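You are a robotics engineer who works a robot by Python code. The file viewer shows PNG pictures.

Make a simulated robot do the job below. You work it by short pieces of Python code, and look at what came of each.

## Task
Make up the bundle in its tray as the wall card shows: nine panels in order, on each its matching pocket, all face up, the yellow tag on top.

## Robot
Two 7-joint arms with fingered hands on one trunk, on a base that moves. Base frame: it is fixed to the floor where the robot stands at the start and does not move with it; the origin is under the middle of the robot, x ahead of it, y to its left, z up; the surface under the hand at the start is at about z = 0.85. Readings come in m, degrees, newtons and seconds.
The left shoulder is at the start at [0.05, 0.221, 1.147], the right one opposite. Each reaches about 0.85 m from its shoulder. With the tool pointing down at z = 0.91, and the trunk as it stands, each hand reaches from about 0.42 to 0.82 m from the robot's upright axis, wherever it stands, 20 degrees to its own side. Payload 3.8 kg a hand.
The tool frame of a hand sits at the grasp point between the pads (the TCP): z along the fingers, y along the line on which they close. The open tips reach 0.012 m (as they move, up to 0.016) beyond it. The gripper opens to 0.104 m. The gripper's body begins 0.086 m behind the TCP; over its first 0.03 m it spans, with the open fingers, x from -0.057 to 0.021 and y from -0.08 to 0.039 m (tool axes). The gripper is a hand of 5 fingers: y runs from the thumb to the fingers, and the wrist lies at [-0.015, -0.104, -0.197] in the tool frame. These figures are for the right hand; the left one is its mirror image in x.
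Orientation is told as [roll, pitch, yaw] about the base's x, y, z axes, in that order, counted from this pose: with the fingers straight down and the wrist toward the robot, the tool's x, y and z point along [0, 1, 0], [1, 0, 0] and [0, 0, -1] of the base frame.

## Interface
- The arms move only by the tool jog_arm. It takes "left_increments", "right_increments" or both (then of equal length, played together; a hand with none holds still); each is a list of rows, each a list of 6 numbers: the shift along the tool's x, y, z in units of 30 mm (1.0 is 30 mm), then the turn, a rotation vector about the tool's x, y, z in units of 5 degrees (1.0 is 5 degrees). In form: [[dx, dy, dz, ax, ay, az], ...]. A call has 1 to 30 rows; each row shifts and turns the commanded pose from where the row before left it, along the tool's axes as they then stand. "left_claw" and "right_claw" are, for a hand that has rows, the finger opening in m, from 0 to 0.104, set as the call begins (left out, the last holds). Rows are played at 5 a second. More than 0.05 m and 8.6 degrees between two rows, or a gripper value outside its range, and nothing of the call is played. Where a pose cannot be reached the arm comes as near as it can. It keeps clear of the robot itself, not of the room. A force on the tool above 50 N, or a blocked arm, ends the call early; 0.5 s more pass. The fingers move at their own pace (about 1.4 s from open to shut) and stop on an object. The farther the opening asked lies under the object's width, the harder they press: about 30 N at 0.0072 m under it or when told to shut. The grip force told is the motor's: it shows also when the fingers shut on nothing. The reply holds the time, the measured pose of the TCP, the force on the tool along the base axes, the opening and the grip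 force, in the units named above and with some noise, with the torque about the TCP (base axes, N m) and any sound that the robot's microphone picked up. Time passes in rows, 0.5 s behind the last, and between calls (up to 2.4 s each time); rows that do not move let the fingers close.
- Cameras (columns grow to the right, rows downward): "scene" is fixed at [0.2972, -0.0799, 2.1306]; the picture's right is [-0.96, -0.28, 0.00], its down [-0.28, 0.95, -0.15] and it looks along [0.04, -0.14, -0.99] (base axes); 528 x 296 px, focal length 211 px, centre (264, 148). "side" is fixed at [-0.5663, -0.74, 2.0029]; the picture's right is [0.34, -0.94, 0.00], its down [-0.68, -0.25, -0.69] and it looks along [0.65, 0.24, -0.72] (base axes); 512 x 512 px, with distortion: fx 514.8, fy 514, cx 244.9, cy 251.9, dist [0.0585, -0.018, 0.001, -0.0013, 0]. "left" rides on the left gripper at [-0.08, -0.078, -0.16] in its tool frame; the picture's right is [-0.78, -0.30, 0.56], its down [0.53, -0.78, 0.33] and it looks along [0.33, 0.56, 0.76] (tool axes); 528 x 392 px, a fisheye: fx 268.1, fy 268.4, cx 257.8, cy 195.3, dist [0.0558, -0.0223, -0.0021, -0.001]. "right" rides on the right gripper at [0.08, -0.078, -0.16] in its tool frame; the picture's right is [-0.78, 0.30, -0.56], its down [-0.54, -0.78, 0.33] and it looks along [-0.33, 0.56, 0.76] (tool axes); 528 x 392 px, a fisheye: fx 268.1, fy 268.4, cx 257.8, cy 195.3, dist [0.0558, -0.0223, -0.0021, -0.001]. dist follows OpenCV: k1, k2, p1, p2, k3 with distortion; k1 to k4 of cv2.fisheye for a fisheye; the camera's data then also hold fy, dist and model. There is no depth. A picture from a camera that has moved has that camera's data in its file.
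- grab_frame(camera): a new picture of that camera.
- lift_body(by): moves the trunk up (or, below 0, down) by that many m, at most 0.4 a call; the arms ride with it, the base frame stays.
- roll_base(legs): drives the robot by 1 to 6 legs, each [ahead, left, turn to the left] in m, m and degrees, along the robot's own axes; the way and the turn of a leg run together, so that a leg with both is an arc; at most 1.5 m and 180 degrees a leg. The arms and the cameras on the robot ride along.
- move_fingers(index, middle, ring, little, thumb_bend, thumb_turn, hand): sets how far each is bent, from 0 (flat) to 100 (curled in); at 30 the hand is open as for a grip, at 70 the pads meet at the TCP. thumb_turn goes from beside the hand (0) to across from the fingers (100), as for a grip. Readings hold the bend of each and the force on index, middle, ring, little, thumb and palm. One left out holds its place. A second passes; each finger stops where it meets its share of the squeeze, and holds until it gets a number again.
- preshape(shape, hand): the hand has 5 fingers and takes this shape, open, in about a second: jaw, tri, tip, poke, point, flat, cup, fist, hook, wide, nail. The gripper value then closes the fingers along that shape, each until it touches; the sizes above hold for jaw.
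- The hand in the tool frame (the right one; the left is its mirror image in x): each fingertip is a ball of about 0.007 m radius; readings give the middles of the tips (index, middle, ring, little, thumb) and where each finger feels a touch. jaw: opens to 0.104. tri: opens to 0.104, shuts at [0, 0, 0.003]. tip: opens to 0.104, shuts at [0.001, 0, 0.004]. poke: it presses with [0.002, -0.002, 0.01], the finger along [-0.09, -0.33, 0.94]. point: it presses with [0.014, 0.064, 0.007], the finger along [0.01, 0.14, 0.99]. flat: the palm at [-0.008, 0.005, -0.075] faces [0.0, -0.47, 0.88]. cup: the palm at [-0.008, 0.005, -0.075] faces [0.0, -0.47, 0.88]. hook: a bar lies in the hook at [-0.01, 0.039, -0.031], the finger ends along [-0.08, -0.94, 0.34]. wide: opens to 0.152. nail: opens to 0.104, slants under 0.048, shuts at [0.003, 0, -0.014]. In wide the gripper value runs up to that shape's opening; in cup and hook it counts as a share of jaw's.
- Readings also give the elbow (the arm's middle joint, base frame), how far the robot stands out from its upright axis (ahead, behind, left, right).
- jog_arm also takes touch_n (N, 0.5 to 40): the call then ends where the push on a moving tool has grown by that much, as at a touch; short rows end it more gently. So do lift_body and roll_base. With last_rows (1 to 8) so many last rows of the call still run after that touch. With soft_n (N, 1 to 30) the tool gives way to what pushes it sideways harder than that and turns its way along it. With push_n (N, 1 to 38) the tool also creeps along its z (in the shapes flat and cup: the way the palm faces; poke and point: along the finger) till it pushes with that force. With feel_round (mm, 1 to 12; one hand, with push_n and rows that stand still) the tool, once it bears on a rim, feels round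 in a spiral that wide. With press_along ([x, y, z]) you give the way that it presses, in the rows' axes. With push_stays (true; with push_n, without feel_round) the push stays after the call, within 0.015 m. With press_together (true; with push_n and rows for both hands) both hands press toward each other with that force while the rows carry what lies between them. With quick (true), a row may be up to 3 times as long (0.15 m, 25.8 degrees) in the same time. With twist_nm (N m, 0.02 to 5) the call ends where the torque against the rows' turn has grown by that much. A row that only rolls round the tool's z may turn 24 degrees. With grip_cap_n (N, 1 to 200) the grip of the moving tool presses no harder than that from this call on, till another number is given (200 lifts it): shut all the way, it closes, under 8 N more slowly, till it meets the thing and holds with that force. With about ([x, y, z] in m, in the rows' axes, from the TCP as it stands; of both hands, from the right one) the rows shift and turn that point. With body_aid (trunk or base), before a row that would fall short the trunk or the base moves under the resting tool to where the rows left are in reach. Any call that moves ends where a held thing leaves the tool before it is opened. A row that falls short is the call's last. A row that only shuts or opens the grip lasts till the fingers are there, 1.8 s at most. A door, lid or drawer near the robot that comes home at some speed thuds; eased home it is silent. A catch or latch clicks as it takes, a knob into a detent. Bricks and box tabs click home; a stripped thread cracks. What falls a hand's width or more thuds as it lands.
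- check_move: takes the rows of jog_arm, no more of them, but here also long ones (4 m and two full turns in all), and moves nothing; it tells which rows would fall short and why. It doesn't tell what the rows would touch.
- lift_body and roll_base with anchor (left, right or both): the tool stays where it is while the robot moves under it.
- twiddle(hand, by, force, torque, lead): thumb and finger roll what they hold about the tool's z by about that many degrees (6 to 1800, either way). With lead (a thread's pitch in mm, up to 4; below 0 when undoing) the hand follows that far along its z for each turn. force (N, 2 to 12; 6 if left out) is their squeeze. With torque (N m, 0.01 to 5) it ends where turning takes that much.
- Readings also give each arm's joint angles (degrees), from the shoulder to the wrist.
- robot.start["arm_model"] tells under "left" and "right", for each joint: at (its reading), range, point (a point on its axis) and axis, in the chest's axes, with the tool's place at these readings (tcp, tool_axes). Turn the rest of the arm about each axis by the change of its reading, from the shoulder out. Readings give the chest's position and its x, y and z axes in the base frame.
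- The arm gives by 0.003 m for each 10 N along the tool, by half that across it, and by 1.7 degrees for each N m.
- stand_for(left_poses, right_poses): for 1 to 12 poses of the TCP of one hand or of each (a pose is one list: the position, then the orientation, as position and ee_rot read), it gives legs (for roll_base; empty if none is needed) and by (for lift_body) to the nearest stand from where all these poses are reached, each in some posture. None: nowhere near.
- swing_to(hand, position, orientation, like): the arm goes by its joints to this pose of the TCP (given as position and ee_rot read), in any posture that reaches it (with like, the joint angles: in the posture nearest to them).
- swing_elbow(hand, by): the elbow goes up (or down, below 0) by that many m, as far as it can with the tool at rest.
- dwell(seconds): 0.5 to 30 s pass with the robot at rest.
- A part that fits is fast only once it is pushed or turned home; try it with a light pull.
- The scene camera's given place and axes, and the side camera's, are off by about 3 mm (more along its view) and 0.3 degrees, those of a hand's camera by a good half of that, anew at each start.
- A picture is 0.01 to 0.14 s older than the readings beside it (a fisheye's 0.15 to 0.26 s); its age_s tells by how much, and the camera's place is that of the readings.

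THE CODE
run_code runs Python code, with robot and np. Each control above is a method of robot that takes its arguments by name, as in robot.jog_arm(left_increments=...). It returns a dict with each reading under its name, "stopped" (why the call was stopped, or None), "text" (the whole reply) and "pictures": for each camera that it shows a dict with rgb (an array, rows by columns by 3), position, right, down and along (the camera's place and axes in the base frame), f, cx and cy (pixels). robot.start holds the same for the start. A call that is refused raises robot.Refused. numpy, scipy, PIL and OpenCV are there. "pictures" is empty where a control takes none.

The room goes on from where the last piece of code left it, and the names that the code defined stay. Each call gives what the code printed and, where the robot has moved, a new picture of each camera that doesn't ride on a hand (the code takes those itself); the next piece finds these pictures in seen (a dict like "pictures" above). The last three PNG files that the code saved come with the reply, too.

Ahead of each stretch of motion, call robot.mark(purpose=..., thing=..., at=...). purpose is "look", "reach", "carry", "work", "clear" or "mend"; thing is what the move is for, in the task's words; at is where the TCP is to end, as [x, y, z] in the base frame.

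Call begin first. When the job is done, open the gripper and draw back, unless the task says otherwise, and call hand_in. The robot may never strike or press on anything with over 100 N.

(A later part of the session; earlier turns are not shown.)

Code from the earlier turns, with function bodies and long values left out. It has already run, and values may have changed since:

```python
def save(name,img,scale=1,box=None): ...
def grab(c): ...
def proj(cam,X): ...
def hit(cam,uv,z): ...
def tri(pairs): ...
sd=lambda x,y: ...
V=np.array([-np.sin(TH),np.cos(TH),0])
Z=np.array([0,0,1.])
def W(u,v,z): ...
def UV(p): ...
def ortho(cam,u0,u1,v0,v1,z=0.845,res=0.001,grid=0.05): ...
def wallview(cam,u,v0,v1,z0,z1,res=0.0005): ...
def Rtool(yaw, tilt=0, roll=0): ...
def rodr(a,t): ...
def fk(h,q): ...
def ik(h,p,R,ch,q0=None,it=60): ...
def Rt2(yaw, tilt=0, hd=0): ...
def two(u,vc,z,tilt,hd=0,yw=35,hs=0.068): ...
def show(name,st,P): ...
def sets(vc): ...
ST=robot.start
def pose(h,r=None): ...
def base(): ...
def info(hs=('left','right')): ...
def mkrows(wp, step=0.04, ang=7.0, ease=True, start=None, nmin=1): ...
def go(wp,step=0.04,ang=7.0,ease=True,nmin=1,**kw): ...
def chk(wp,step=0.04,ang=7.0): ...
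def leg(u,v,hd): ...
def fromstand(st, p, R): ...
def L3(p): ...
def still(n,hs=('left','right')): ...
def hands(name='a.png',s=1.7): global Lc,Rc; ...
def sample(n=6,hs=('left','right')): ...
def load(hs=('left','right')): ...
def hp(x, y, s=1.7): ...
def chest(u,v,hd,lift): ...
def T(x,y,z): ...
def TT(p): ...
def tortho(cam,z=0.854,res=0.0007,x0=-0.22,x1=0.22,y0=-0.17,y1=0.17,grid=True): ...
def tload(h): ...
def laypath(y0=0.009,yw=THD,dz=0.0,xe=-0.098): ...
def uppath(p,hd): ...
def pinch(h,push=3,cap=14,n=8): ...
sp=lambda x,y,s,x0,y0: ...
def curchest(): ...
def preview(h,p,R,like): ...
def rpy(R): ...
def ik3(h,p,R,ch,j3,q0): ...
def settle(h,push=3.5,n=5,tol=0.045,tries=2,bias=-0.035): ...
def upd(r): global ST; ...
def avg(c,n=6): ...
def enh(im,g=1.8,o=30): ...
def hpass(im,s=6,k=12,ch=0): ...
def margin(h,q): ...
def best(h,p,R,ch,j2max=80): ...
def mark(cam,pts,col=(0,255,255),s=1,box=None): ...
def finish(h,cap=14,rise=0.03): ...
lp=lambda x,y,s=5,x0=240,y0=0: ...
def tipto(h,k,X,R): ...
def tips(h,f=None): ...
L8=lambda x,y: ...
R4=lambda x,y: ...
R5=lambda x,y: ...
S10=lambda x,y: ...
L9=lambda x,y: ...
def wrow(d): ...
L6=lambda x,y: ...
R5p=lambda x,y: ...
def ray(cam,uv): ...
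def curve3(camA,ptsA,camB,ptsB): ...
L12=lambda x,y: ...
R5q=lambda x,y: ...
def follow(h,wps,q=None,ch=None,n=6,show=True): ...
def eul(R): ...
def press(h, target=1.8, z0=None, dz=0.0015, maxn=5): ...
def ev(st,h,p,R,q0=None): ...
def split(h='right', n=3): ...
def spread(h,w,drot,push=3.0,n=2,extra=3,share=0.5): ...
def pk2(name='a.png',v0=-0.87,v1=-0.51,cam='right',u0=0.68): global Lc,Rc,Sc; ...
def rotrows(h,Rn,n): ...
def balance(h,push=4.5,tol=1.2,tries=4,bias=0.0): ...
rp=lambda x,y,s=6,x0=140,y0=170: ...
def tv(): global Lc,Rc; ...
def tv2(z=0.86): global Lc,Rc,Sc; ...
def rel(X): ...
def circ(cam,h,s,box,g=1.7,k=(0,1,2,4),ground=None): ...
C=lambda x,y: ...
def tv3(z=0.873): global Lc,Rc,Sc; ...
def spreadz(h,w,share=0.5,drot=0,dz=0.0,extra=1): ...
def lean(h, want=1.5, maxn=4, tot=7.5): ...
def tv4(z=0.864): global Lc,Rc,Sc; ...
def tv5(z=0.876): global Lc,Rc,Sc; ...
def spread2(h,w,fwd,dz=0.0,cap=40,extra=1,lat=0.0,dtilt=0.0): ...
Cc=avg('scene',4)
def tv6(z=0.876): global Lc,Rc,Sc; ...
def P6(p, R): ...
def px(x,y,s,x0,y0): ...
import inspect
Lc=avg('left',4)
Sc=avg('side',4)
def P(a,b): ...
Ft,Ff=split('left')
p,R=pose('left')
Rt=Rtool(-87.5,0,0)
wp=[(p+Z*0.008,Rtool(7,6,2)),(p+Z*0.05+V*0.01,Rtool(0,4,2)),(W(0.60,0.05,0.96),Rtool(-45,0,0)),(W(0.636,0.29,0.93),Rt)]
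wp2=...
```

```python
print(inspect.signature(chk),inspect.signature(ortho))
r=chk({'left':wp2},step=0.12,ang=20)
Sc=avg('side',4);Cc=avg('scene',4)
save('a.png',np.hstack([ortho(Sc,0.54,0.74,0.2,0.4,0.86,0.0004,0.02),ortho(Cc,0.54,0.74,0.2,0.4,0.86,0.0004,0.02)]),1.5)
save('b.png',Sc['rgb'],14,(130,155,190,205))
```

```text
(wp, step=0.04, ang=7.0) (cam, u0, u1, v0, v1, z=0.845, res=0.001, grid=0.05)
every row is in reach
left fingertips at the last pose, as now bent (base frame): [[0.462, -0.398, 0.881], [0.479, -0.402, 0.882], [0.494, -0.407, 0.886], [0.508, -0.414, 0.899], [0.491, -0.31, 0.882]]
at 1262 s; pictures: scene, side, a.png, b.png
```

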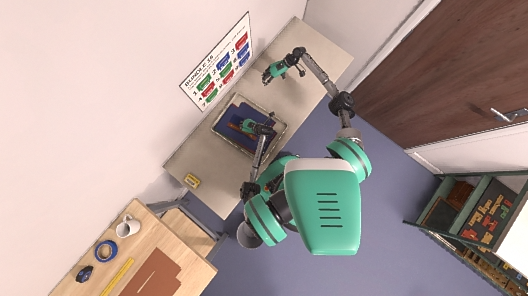

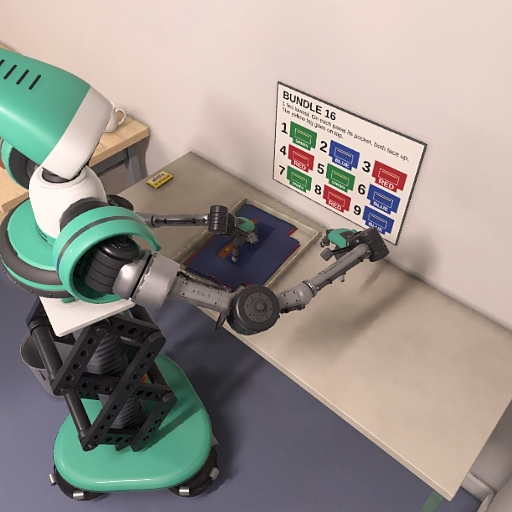

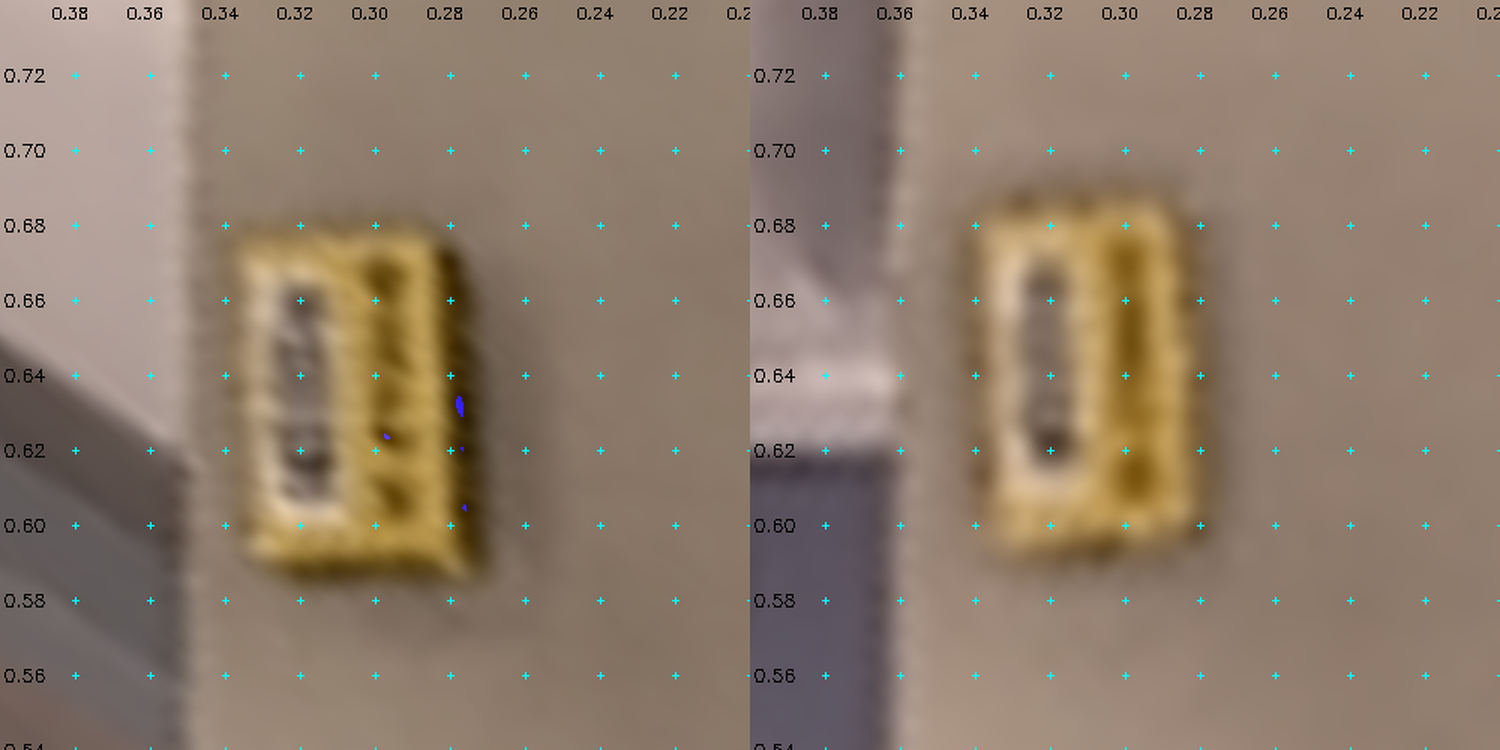

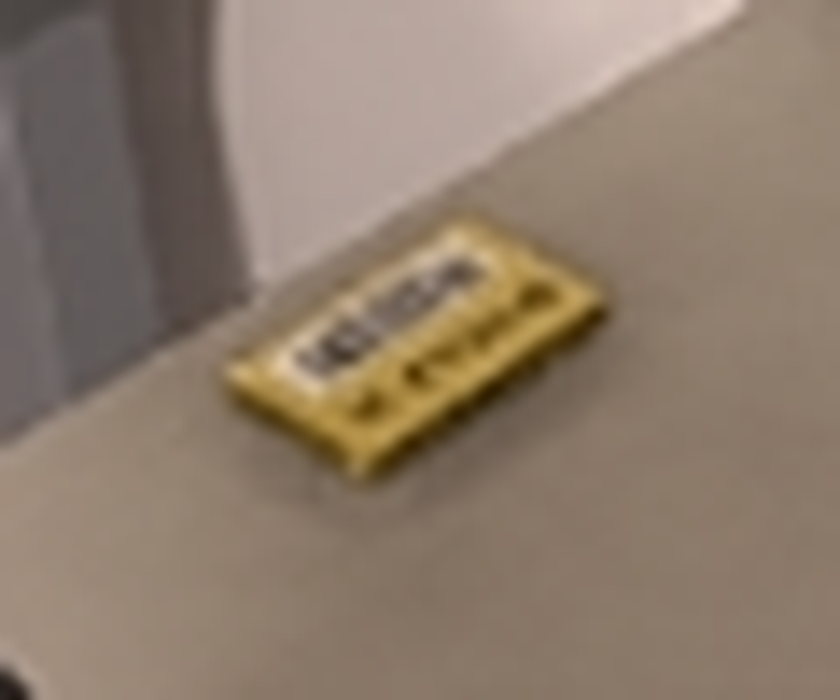

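```python
ptag=W(0.637,0.308,0.862)
robot.mark(purpose='reach',thing='yellow tag',at=[float(x) for x in ptag])
p,R=pose('left')
Rt=Rtool(-87,0,0)
wp=[(p+Z*0.006,Rtool(7,6,2)),(p+Z*0.05+V*0.01,Rtool(0,4,2)),(W(0.60,0.05,0.96),Rtool(-45,0,0)),(W(0.630,0.295,0.925),Rt)]
r=go({'left':wp})
print(r['stopped']);info(['left'])
tv6(0.875)
save('c.png',Lc['rgb'],2.5)
```

```text
STOPPED: stopped in row 4 (left hand): the held thing left the tool; the commanded pose is now the measured one
stopped in row 4 (left hand): the held thing left the tool; the commanded pose is now the measured one
t 1263.1 base [  0.127  -0.039 -16.6  ] chest [0.0901, -0.0722, 1.27] [0.7781, -0.627, -0.0375]
left uvz [ 0.567  -0.1548  0.9133] rot [ 1.9 -5.3  2.3] F [-0.4, -0.2, -0.2] w 0.0781 g 0.1 ff [0.0, 0.0, 0.0, 0.1, 0.0, 0.1] q [ 23   6 -48 104 -20 -97  61] el [0.33 0.14 1.  ]
at 1263 s; pictures: scene, side, a.png, b.png, c.png
```

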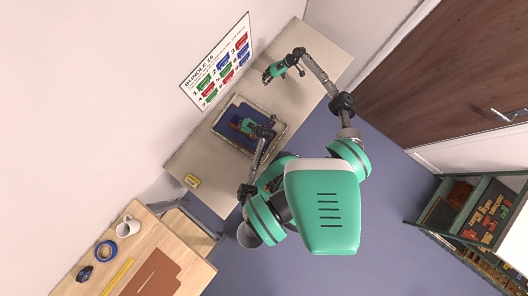

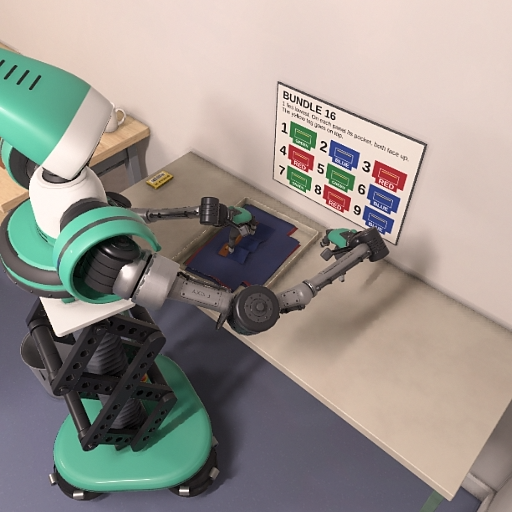

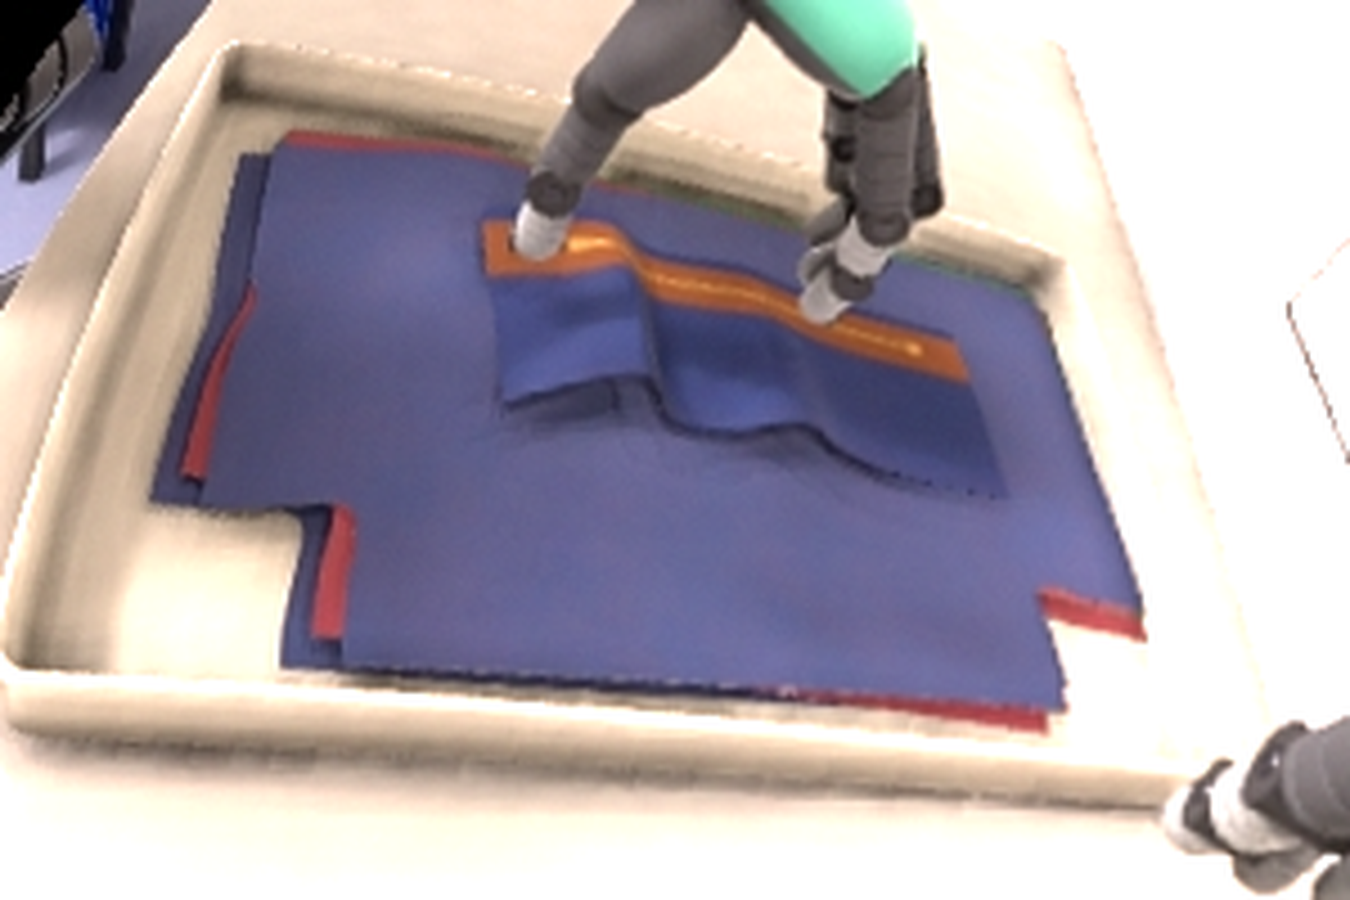

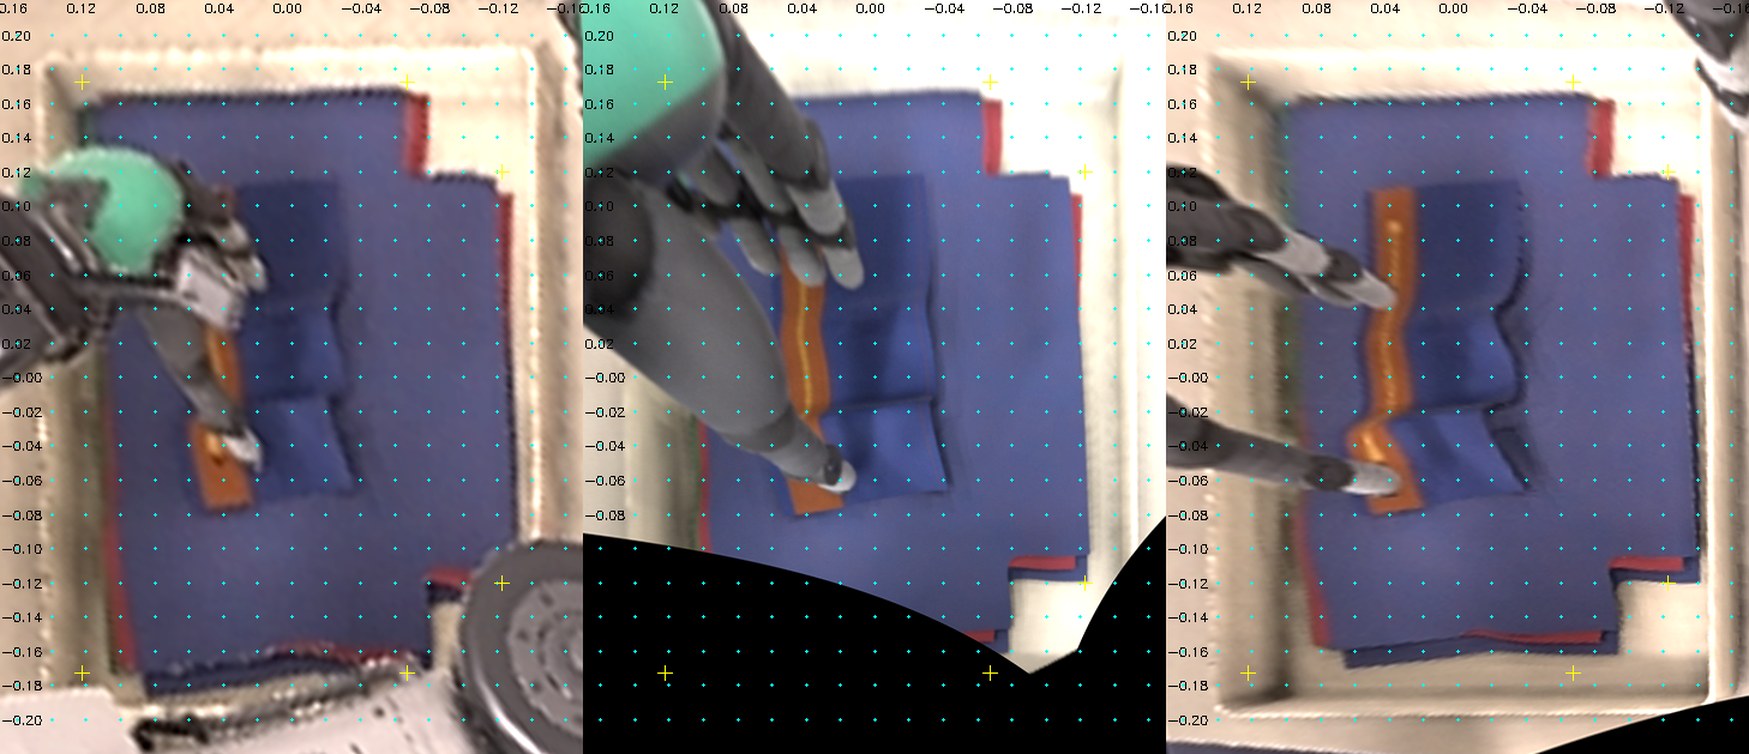

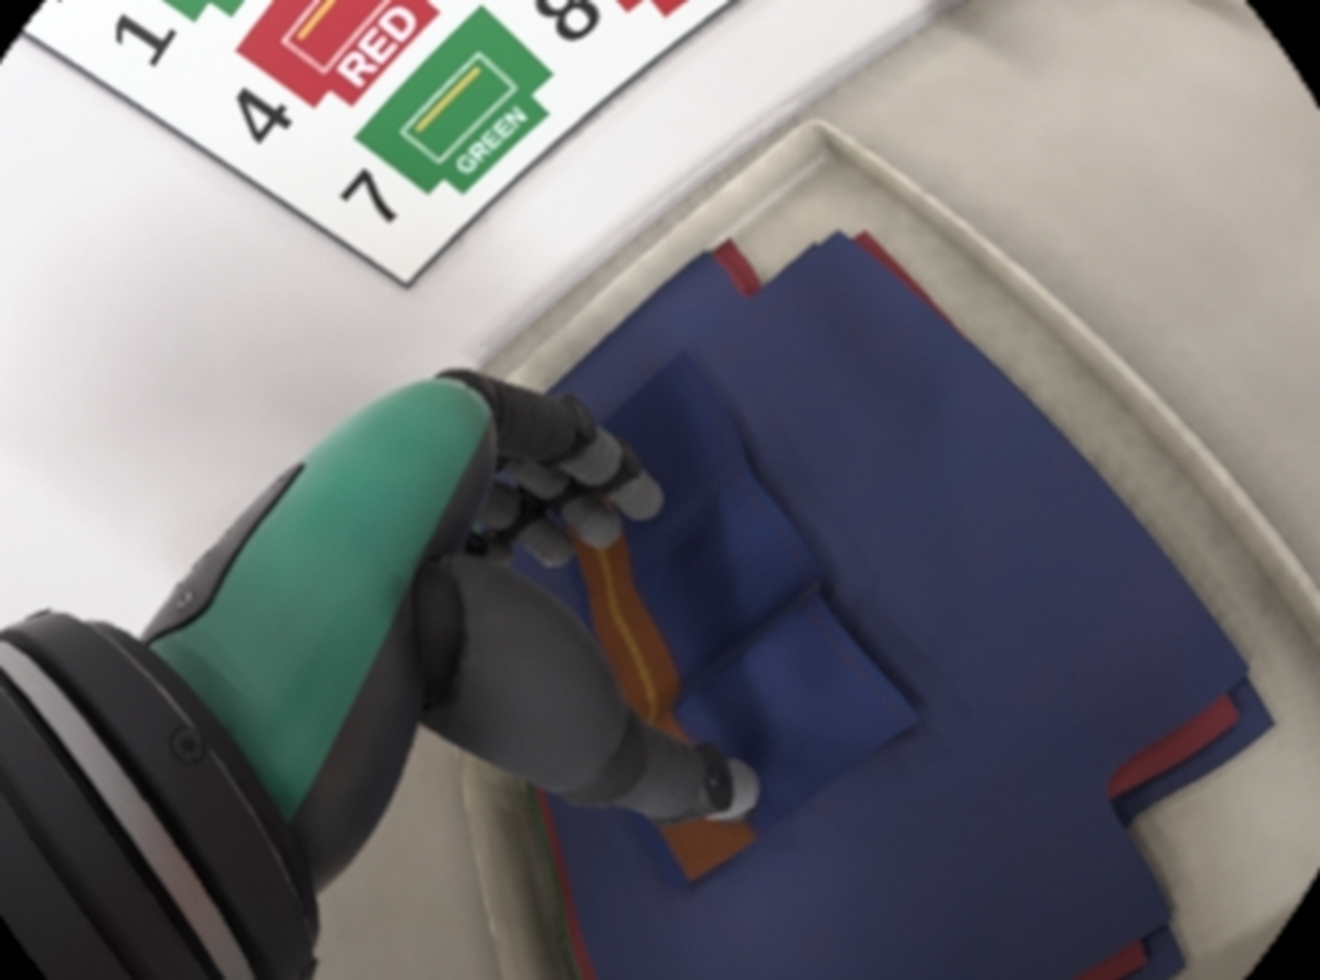

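```python
wp=[(W(0.60,0.05,0.96),Rtool(-45,0,0)),(W(0.632,0.298,0.92),Rt)]
r=go({'left':wp},left_claw=0.072)
print(r['stopped']);info(['left']);print(ST['left_fingertips'],tips('left'))
tv6(0.875)
save('c.png',Lc['rgb'],2.5)
```

```text
None
t 1266.8 base [  0.127  -0.039 -16.6  ] chest [0.0904, -0.0714, 1.2699] [0.7781, -0.627, -0.0376]
left uvz [0.629  0.2972 0.9196] rot [ -0.2  -0.4 -87.1] F [-0.2, -0.4, 0.1] w 0.0722 g 0.1 ff [0.0, 0.1, 0.0, 0.1, 0.1, 0.0] q [  1  62   6  80  99 -85 -83] el [0.31 0.41 1.13]
[[-0.0064, 0.0432, 0.004], [0.011, 0.0424, 0.0044], [0.0264, 0.0442, 0.0004], [0.0422, 0.0441, -0.0133], [-0.0002, -0.0443, 0.0039]] [array([0.6248, 0.2537, 0.9159]), array([0.6422, 0.2554, 0.9155]), array([0.6576, 0.2544, 0.9194]), array([0.6735, 0.2554, 0.9331]), array([0.6266, 0.3414, 0.9154])]
at 1267 s; pictures: scene, side, a.png, b.png, c.png
```

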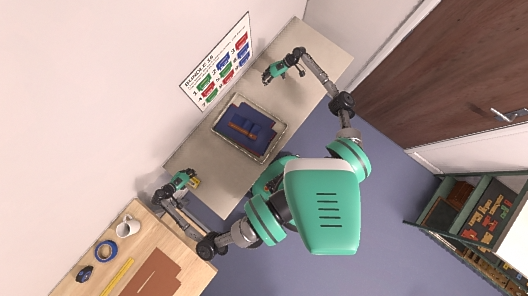

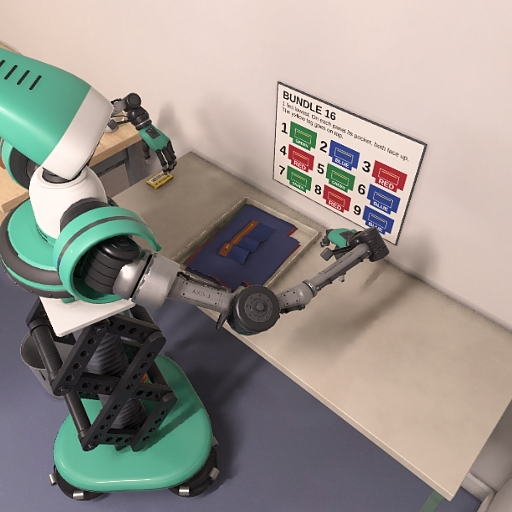

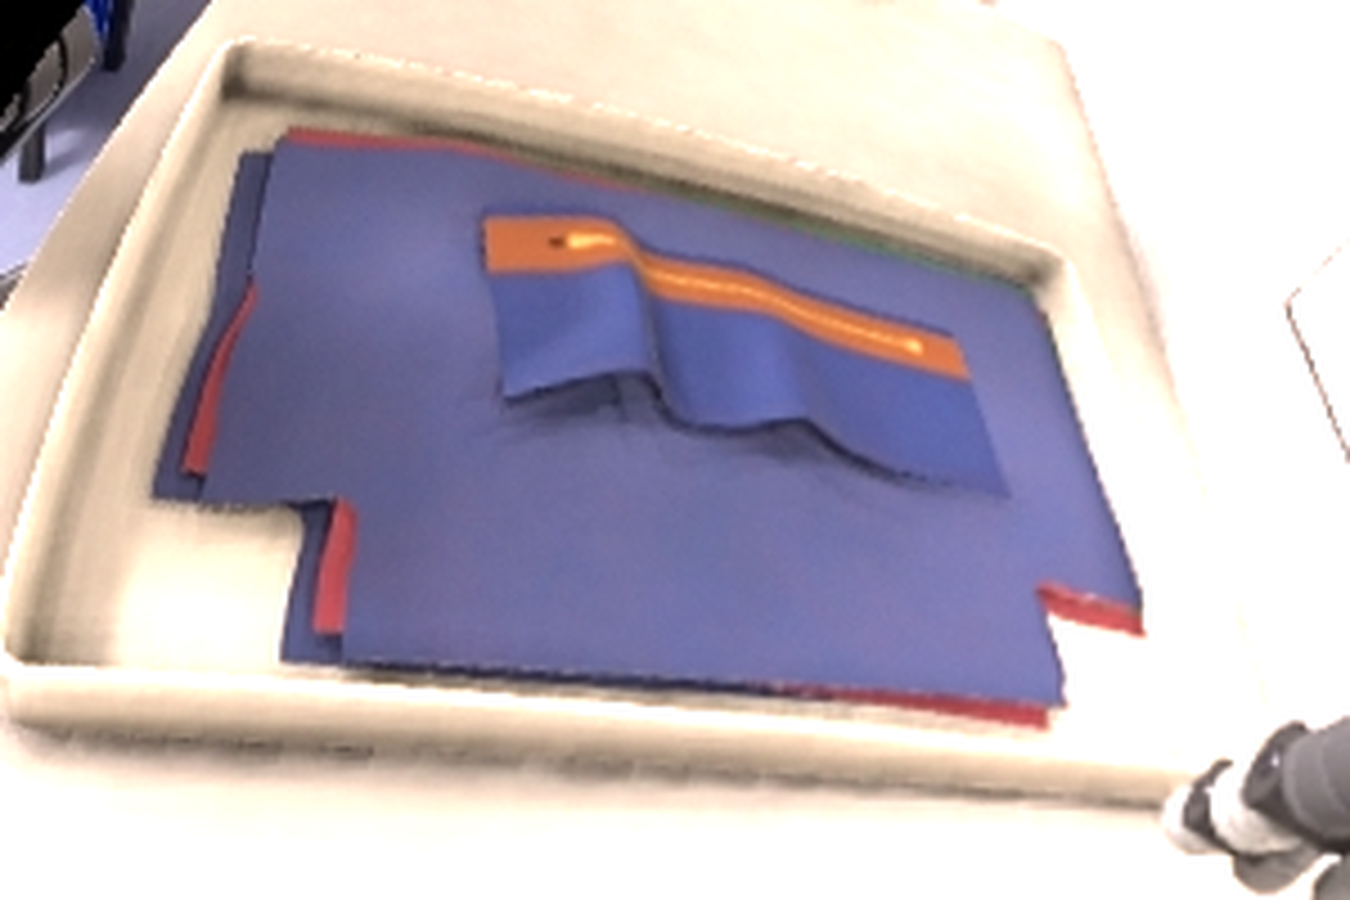

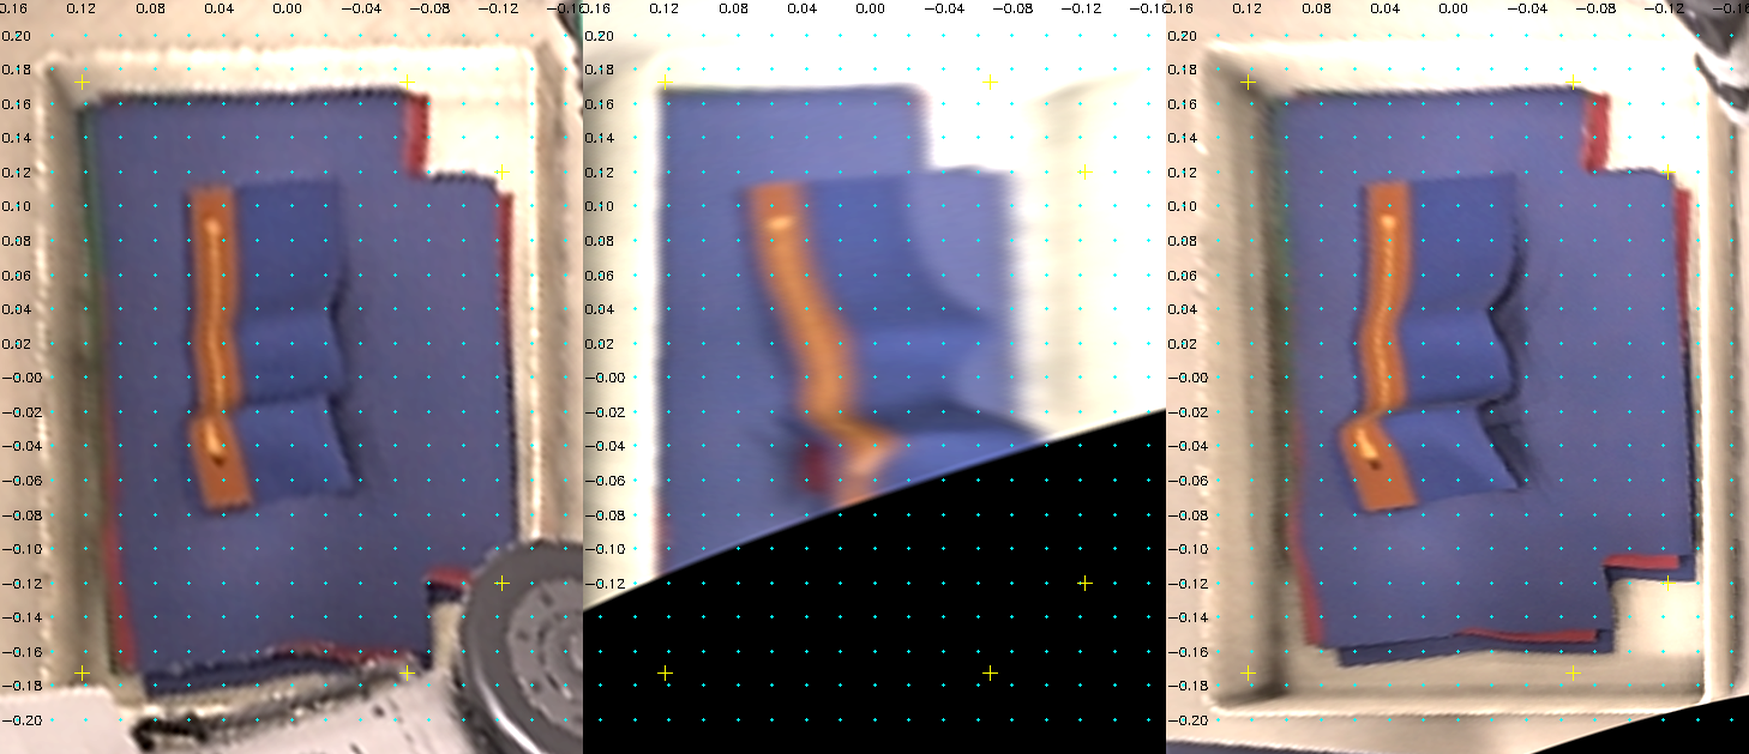

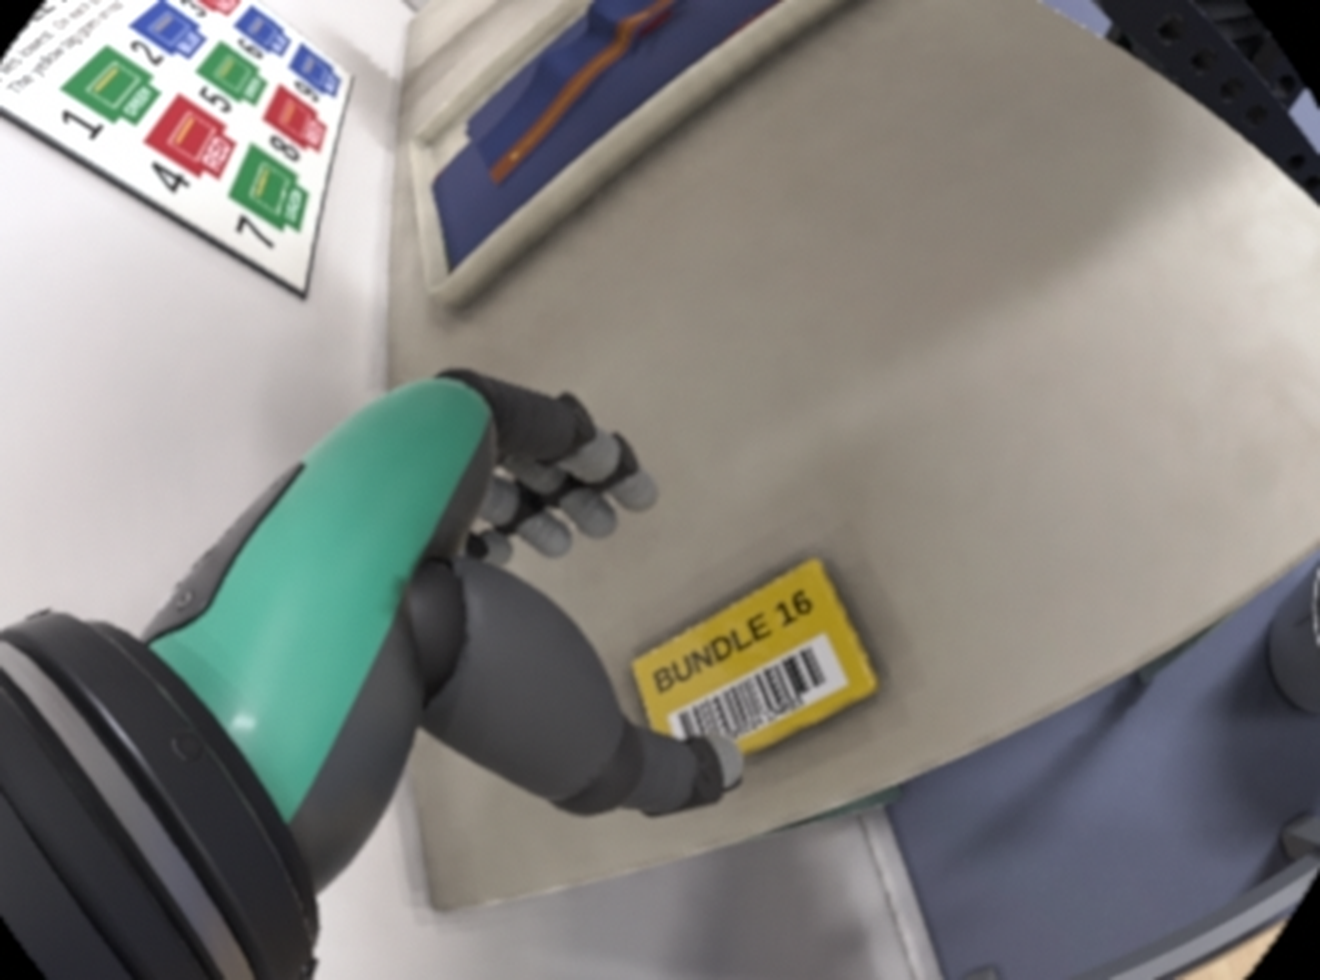

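```python
Lc=avg('left',4);Sc=avg('side',4)
save('a.png',np.hstack([ortho(Lc,0.56,0.72,0.22,0.38,0.860,0.0003,0.02),ortho(Sc,0.56,0.72,0.22,0.38,0.860,0.0003,0.02)]),1.5)
save('b.png',Lc['rgb'],9,(240,210,370,320))
save('c.png',Sc['rgb'],14,(130,145,190,205))
```

```text
at 1267 s; pictures: a.png, b.png, c.png
```

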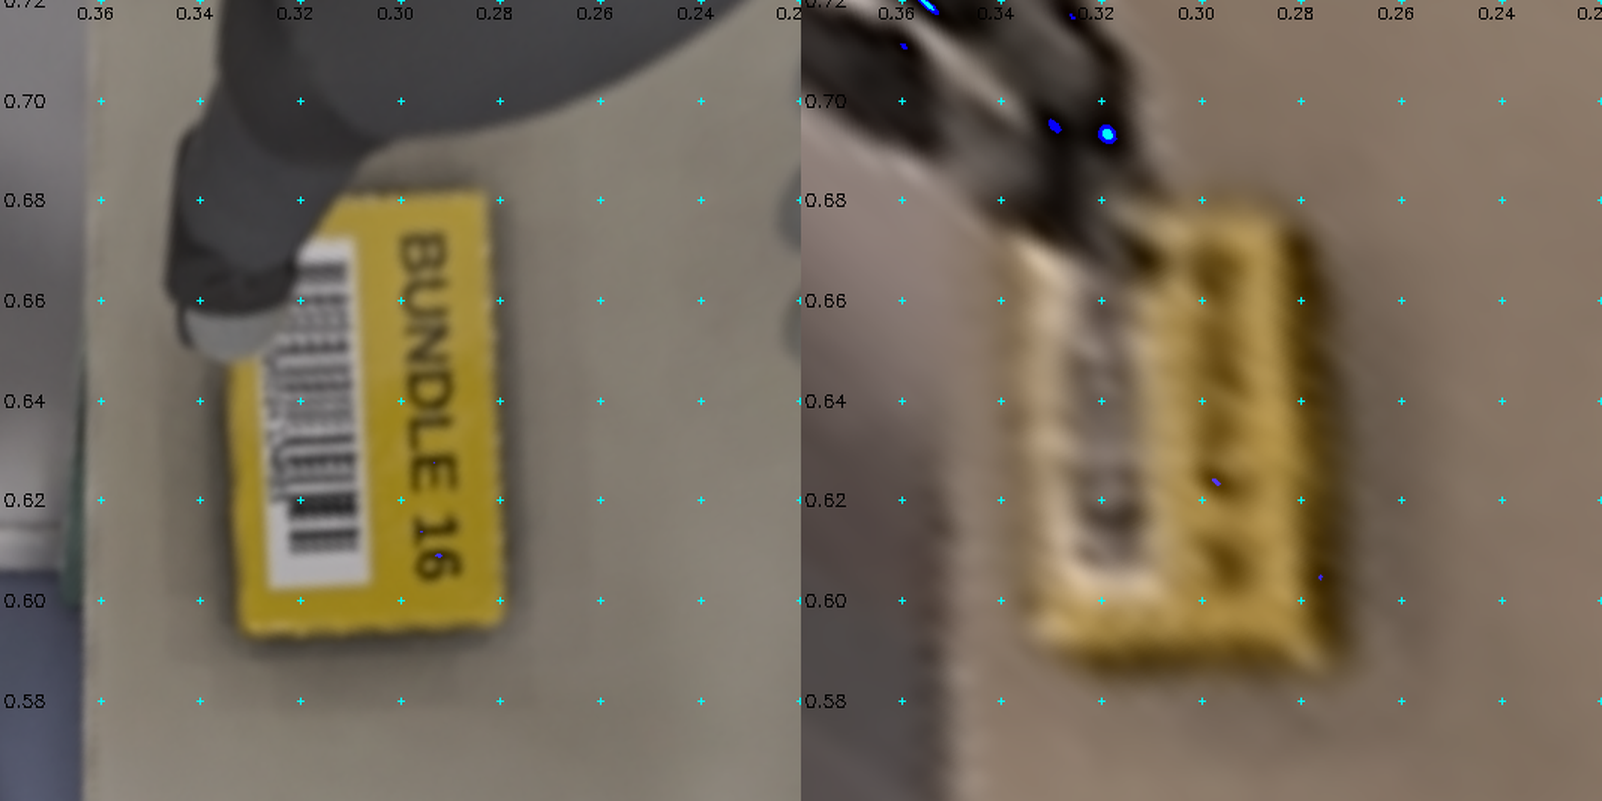

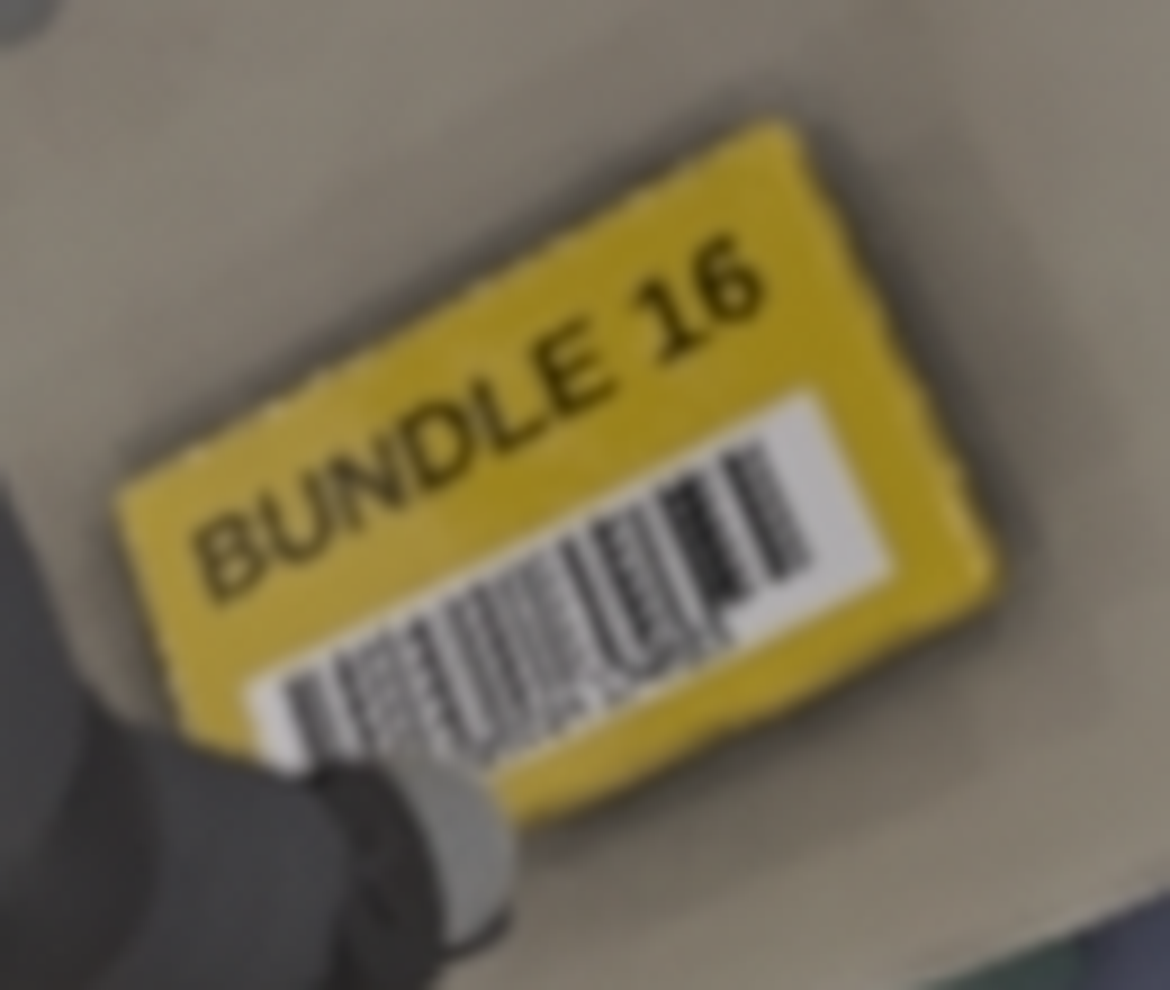

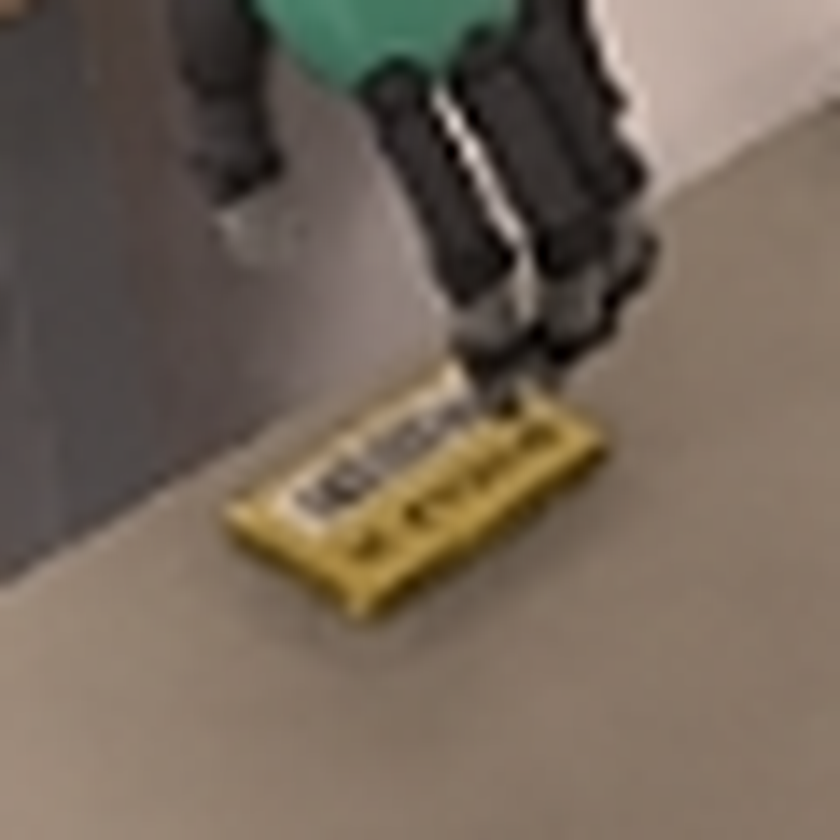

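```python
ptag=W(0.638,0.3075,0.863)
robot.mark(purpose='reach',thing='yellow tag',at=[float(x) for x in ptag])
upd(robot.preshape(shape='tri',hand='left'))
print(ST['left_fingertips'])
Rt=Rtool(-87.7,0,0)
r=go({'left':[(W(0.637,0.3075,0.89),Rt),(W(0.637,0.3075,0.868),Rt)]},step=0.012,left_claw=0.068,grip_cap_n=8)
info(['left']);print(ST['left_fingertips'],tips('left'))
Lc=avg('left',2)
save('a.png',Lc['rgb'],4,(150,120,400,350))
save('b.png',ortho(Lc,0.56,0.72,0.22,0.38,0.860,0.0003,0.02),1.5)
```

```text
[[-0.0087, 0.057, 0.0025], [0.0086, 0.0594, 0.0045], [0.0255, -0.0072, -0.053], [0.0374, -0.0091, -0.0559], [0.0003, -0.0595, 0.0013]]
t 1269.6 base [  0.127  -0.039 -16.6  ] chest [0.0904, -0.0715, 1.2699] [0.7781, -0.6271, -0.0376]
left uvz [0.6389 0.3069 0.8685] rot [  0.1   0.1 -87.4] F [-0.5, -0.8, 0.6] w 0.0683 g 0.1 ff [0.0, 0.0, 0.1, 0.1, 0.1, 0.1] q [  7  58   0  71  95 -83 -91] el [0.32 0.39 1.11]
[[-0.0087, 0.0409, 0.0042], [0.0087, 0.0406, 0.0044], [0.0246, -0.0076, -0.0551], [0.0362, -0.009, -0.0622], [-0.0001, -0.0419, 0.0025]] [array([0.6321, 0.2657, 0.8642]), array([0.6494, 0.2668, 0.864 ]), array([0.663 , 0.3156, 0.9237]), array([0.6745, 0.3175, 0.9308]), array([0.6369, 0.3488, 0.8661])]
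at 1270 s; pictures: scene, side, a.png, b.png
```

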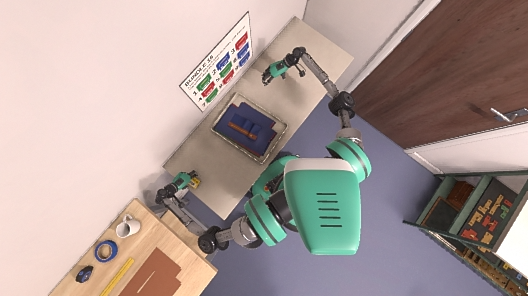

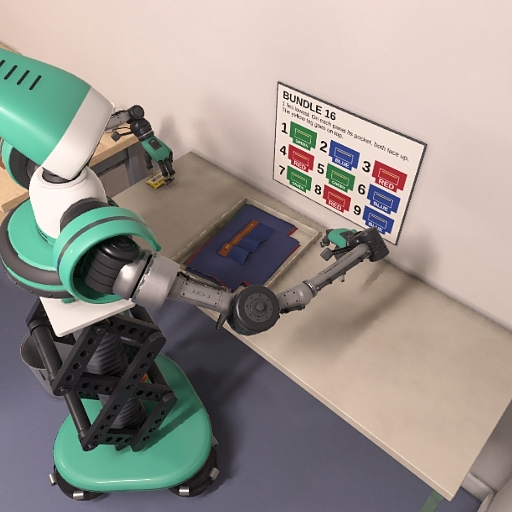

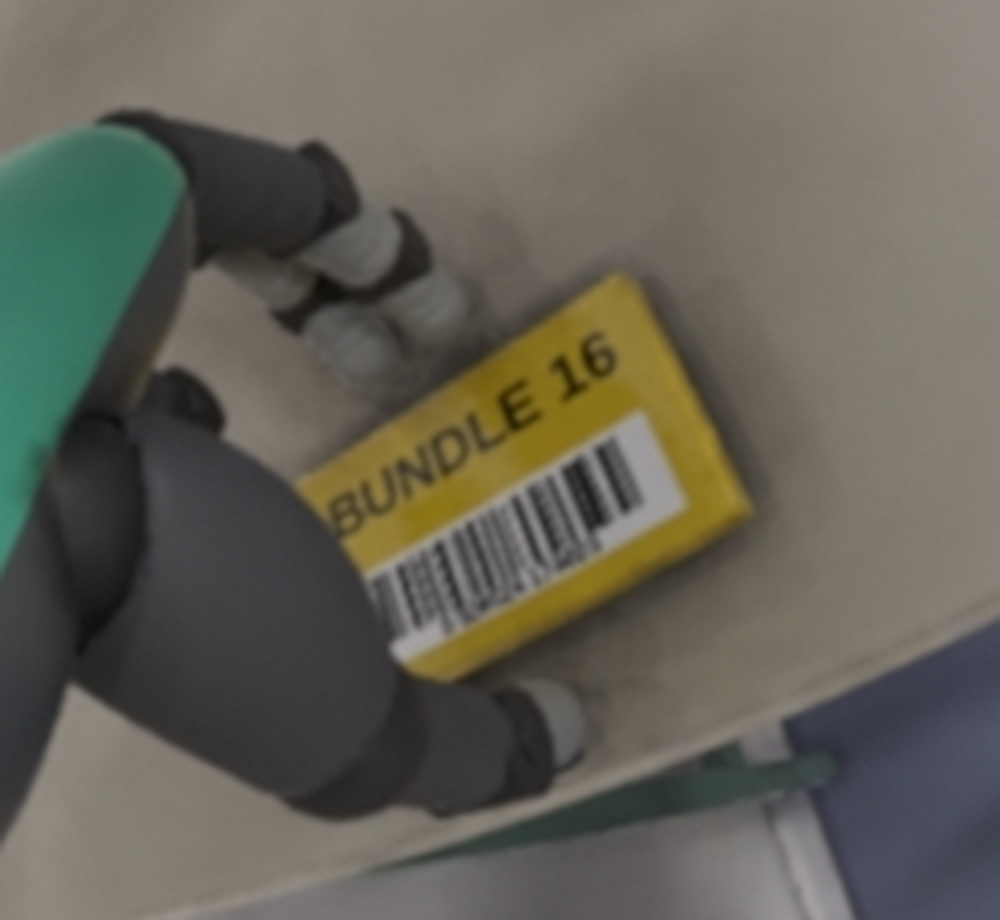

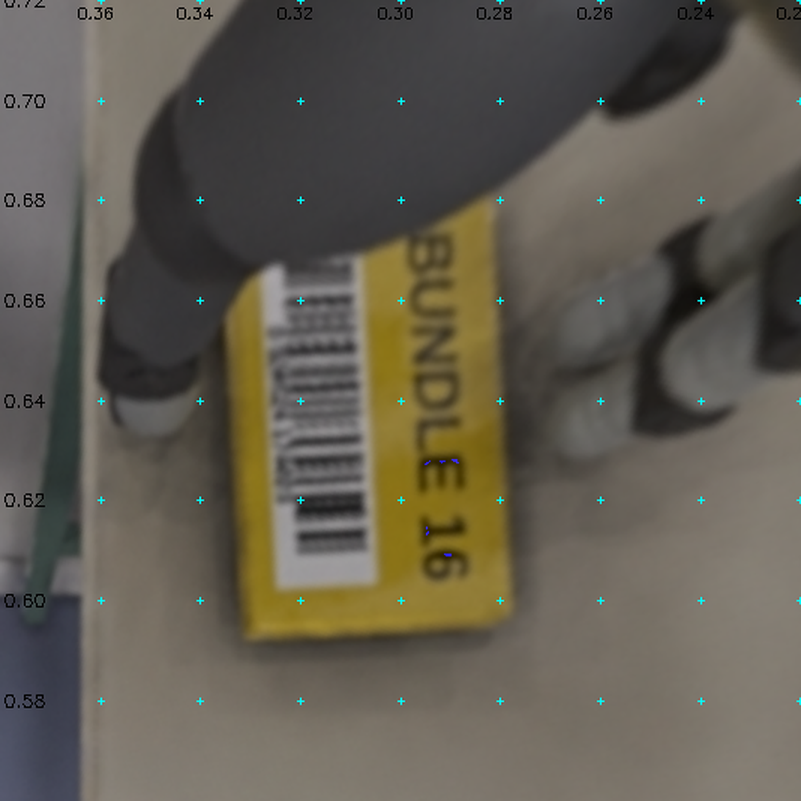

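```python
r=upd(robot.jog_arm(left_increments=[[0,0,0.09,-0.22,0,0],[0,0,0.06,0,0,0],[0,0,0.04,0,0,0],[0,0,0.04,0,0,0],[0,0,0.04,0,0,0],[0,0,0.04,0,0,0]],touch_n=2.0))
print(r['stopped']);info(['left']);print(tips('left'))
r=upd(robot.jog_arm(left_increments=[[0]*6]*7,left_claw=0.0,grip_cap_n=8,push_n=2.5))
print(r['stopped']);info(['left']);print(ST['left_fingertips'],tips('left'))
Lc=avg('left',2)
save('a.png',Lc['rgb'],4,(150,120,400,350))
```

```text
STOPPED: stopped in row 6 (left hand): the force on the tool changed by as much as was asked; the commanded pose now lies on the row's line, as far along as the tool got
stopped in row 6 (left hand): the force on the tool changed by as much as was asked; the commanded pose now lies on the row's line, as far along as the tool got
t 1271.5 base [  0.127  -0.039 -16.6  ] chest [0.0903, -0.0715, 1.2699] [0.7781, -0.627, -0.0376]
left uvz [0.6387 0.3068 0.863 ] rot [  0.   -0.5 -87.5] F [0.1, -0.1, 0.7] w 0.0682 g 0.1 ff [0.1, 0.1, 0.1, 0.1, 1.0, 0.0] q [  8  57  -1  69  95 -83 -92] el [0.33 0.39 1.11]
[array([0.6318, 0.2655, 0.8592]), array([0.6492, 0.2666, 0.859 ]), array([0.663 , 0.3159, 0.918 ]), array([0.6745, 0.3179, 0.9251]), array([0.6368, 0.3486, 0.8601])]
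None
t 1274.5 base [  0.127  -0.039 -16.6  ] chest [0.09, -0.0715, 1.2699] [0.7781, -0.627, -0.0374]
left uvz [0.6386 0.3073 0.8632] rot [  0.   -0.5 -87.5] F [1.1, 0.5, 2.9] w 0.0458 g 8.1 ff [4.1, 3.5, 0.0, 0.0, 10.6, 0.1] q [  8  57  -1  69  95 -84 -92] el [0.33 0.39 1.11]
[[-0.0093, 0.028, 0.0032], [0.0091, 0.0281, 0.0044], [0.0256, -0.0042, -0.0659], [0.0379, -0.0049, -0.0704], [-0.0002, -0.0343, 0.0036]] [array([0.6306, 0.2789, 0.8602]), array([0.649 , 0.2796, 0.859 ]), array([0.664 , 0.3132, 0.9291]), array([0.6763, 0.3144, 0.9336]), array([0.6369, 0.3415, 0.8593])]
at 1275 s; pictures: scene, side, a.png
```

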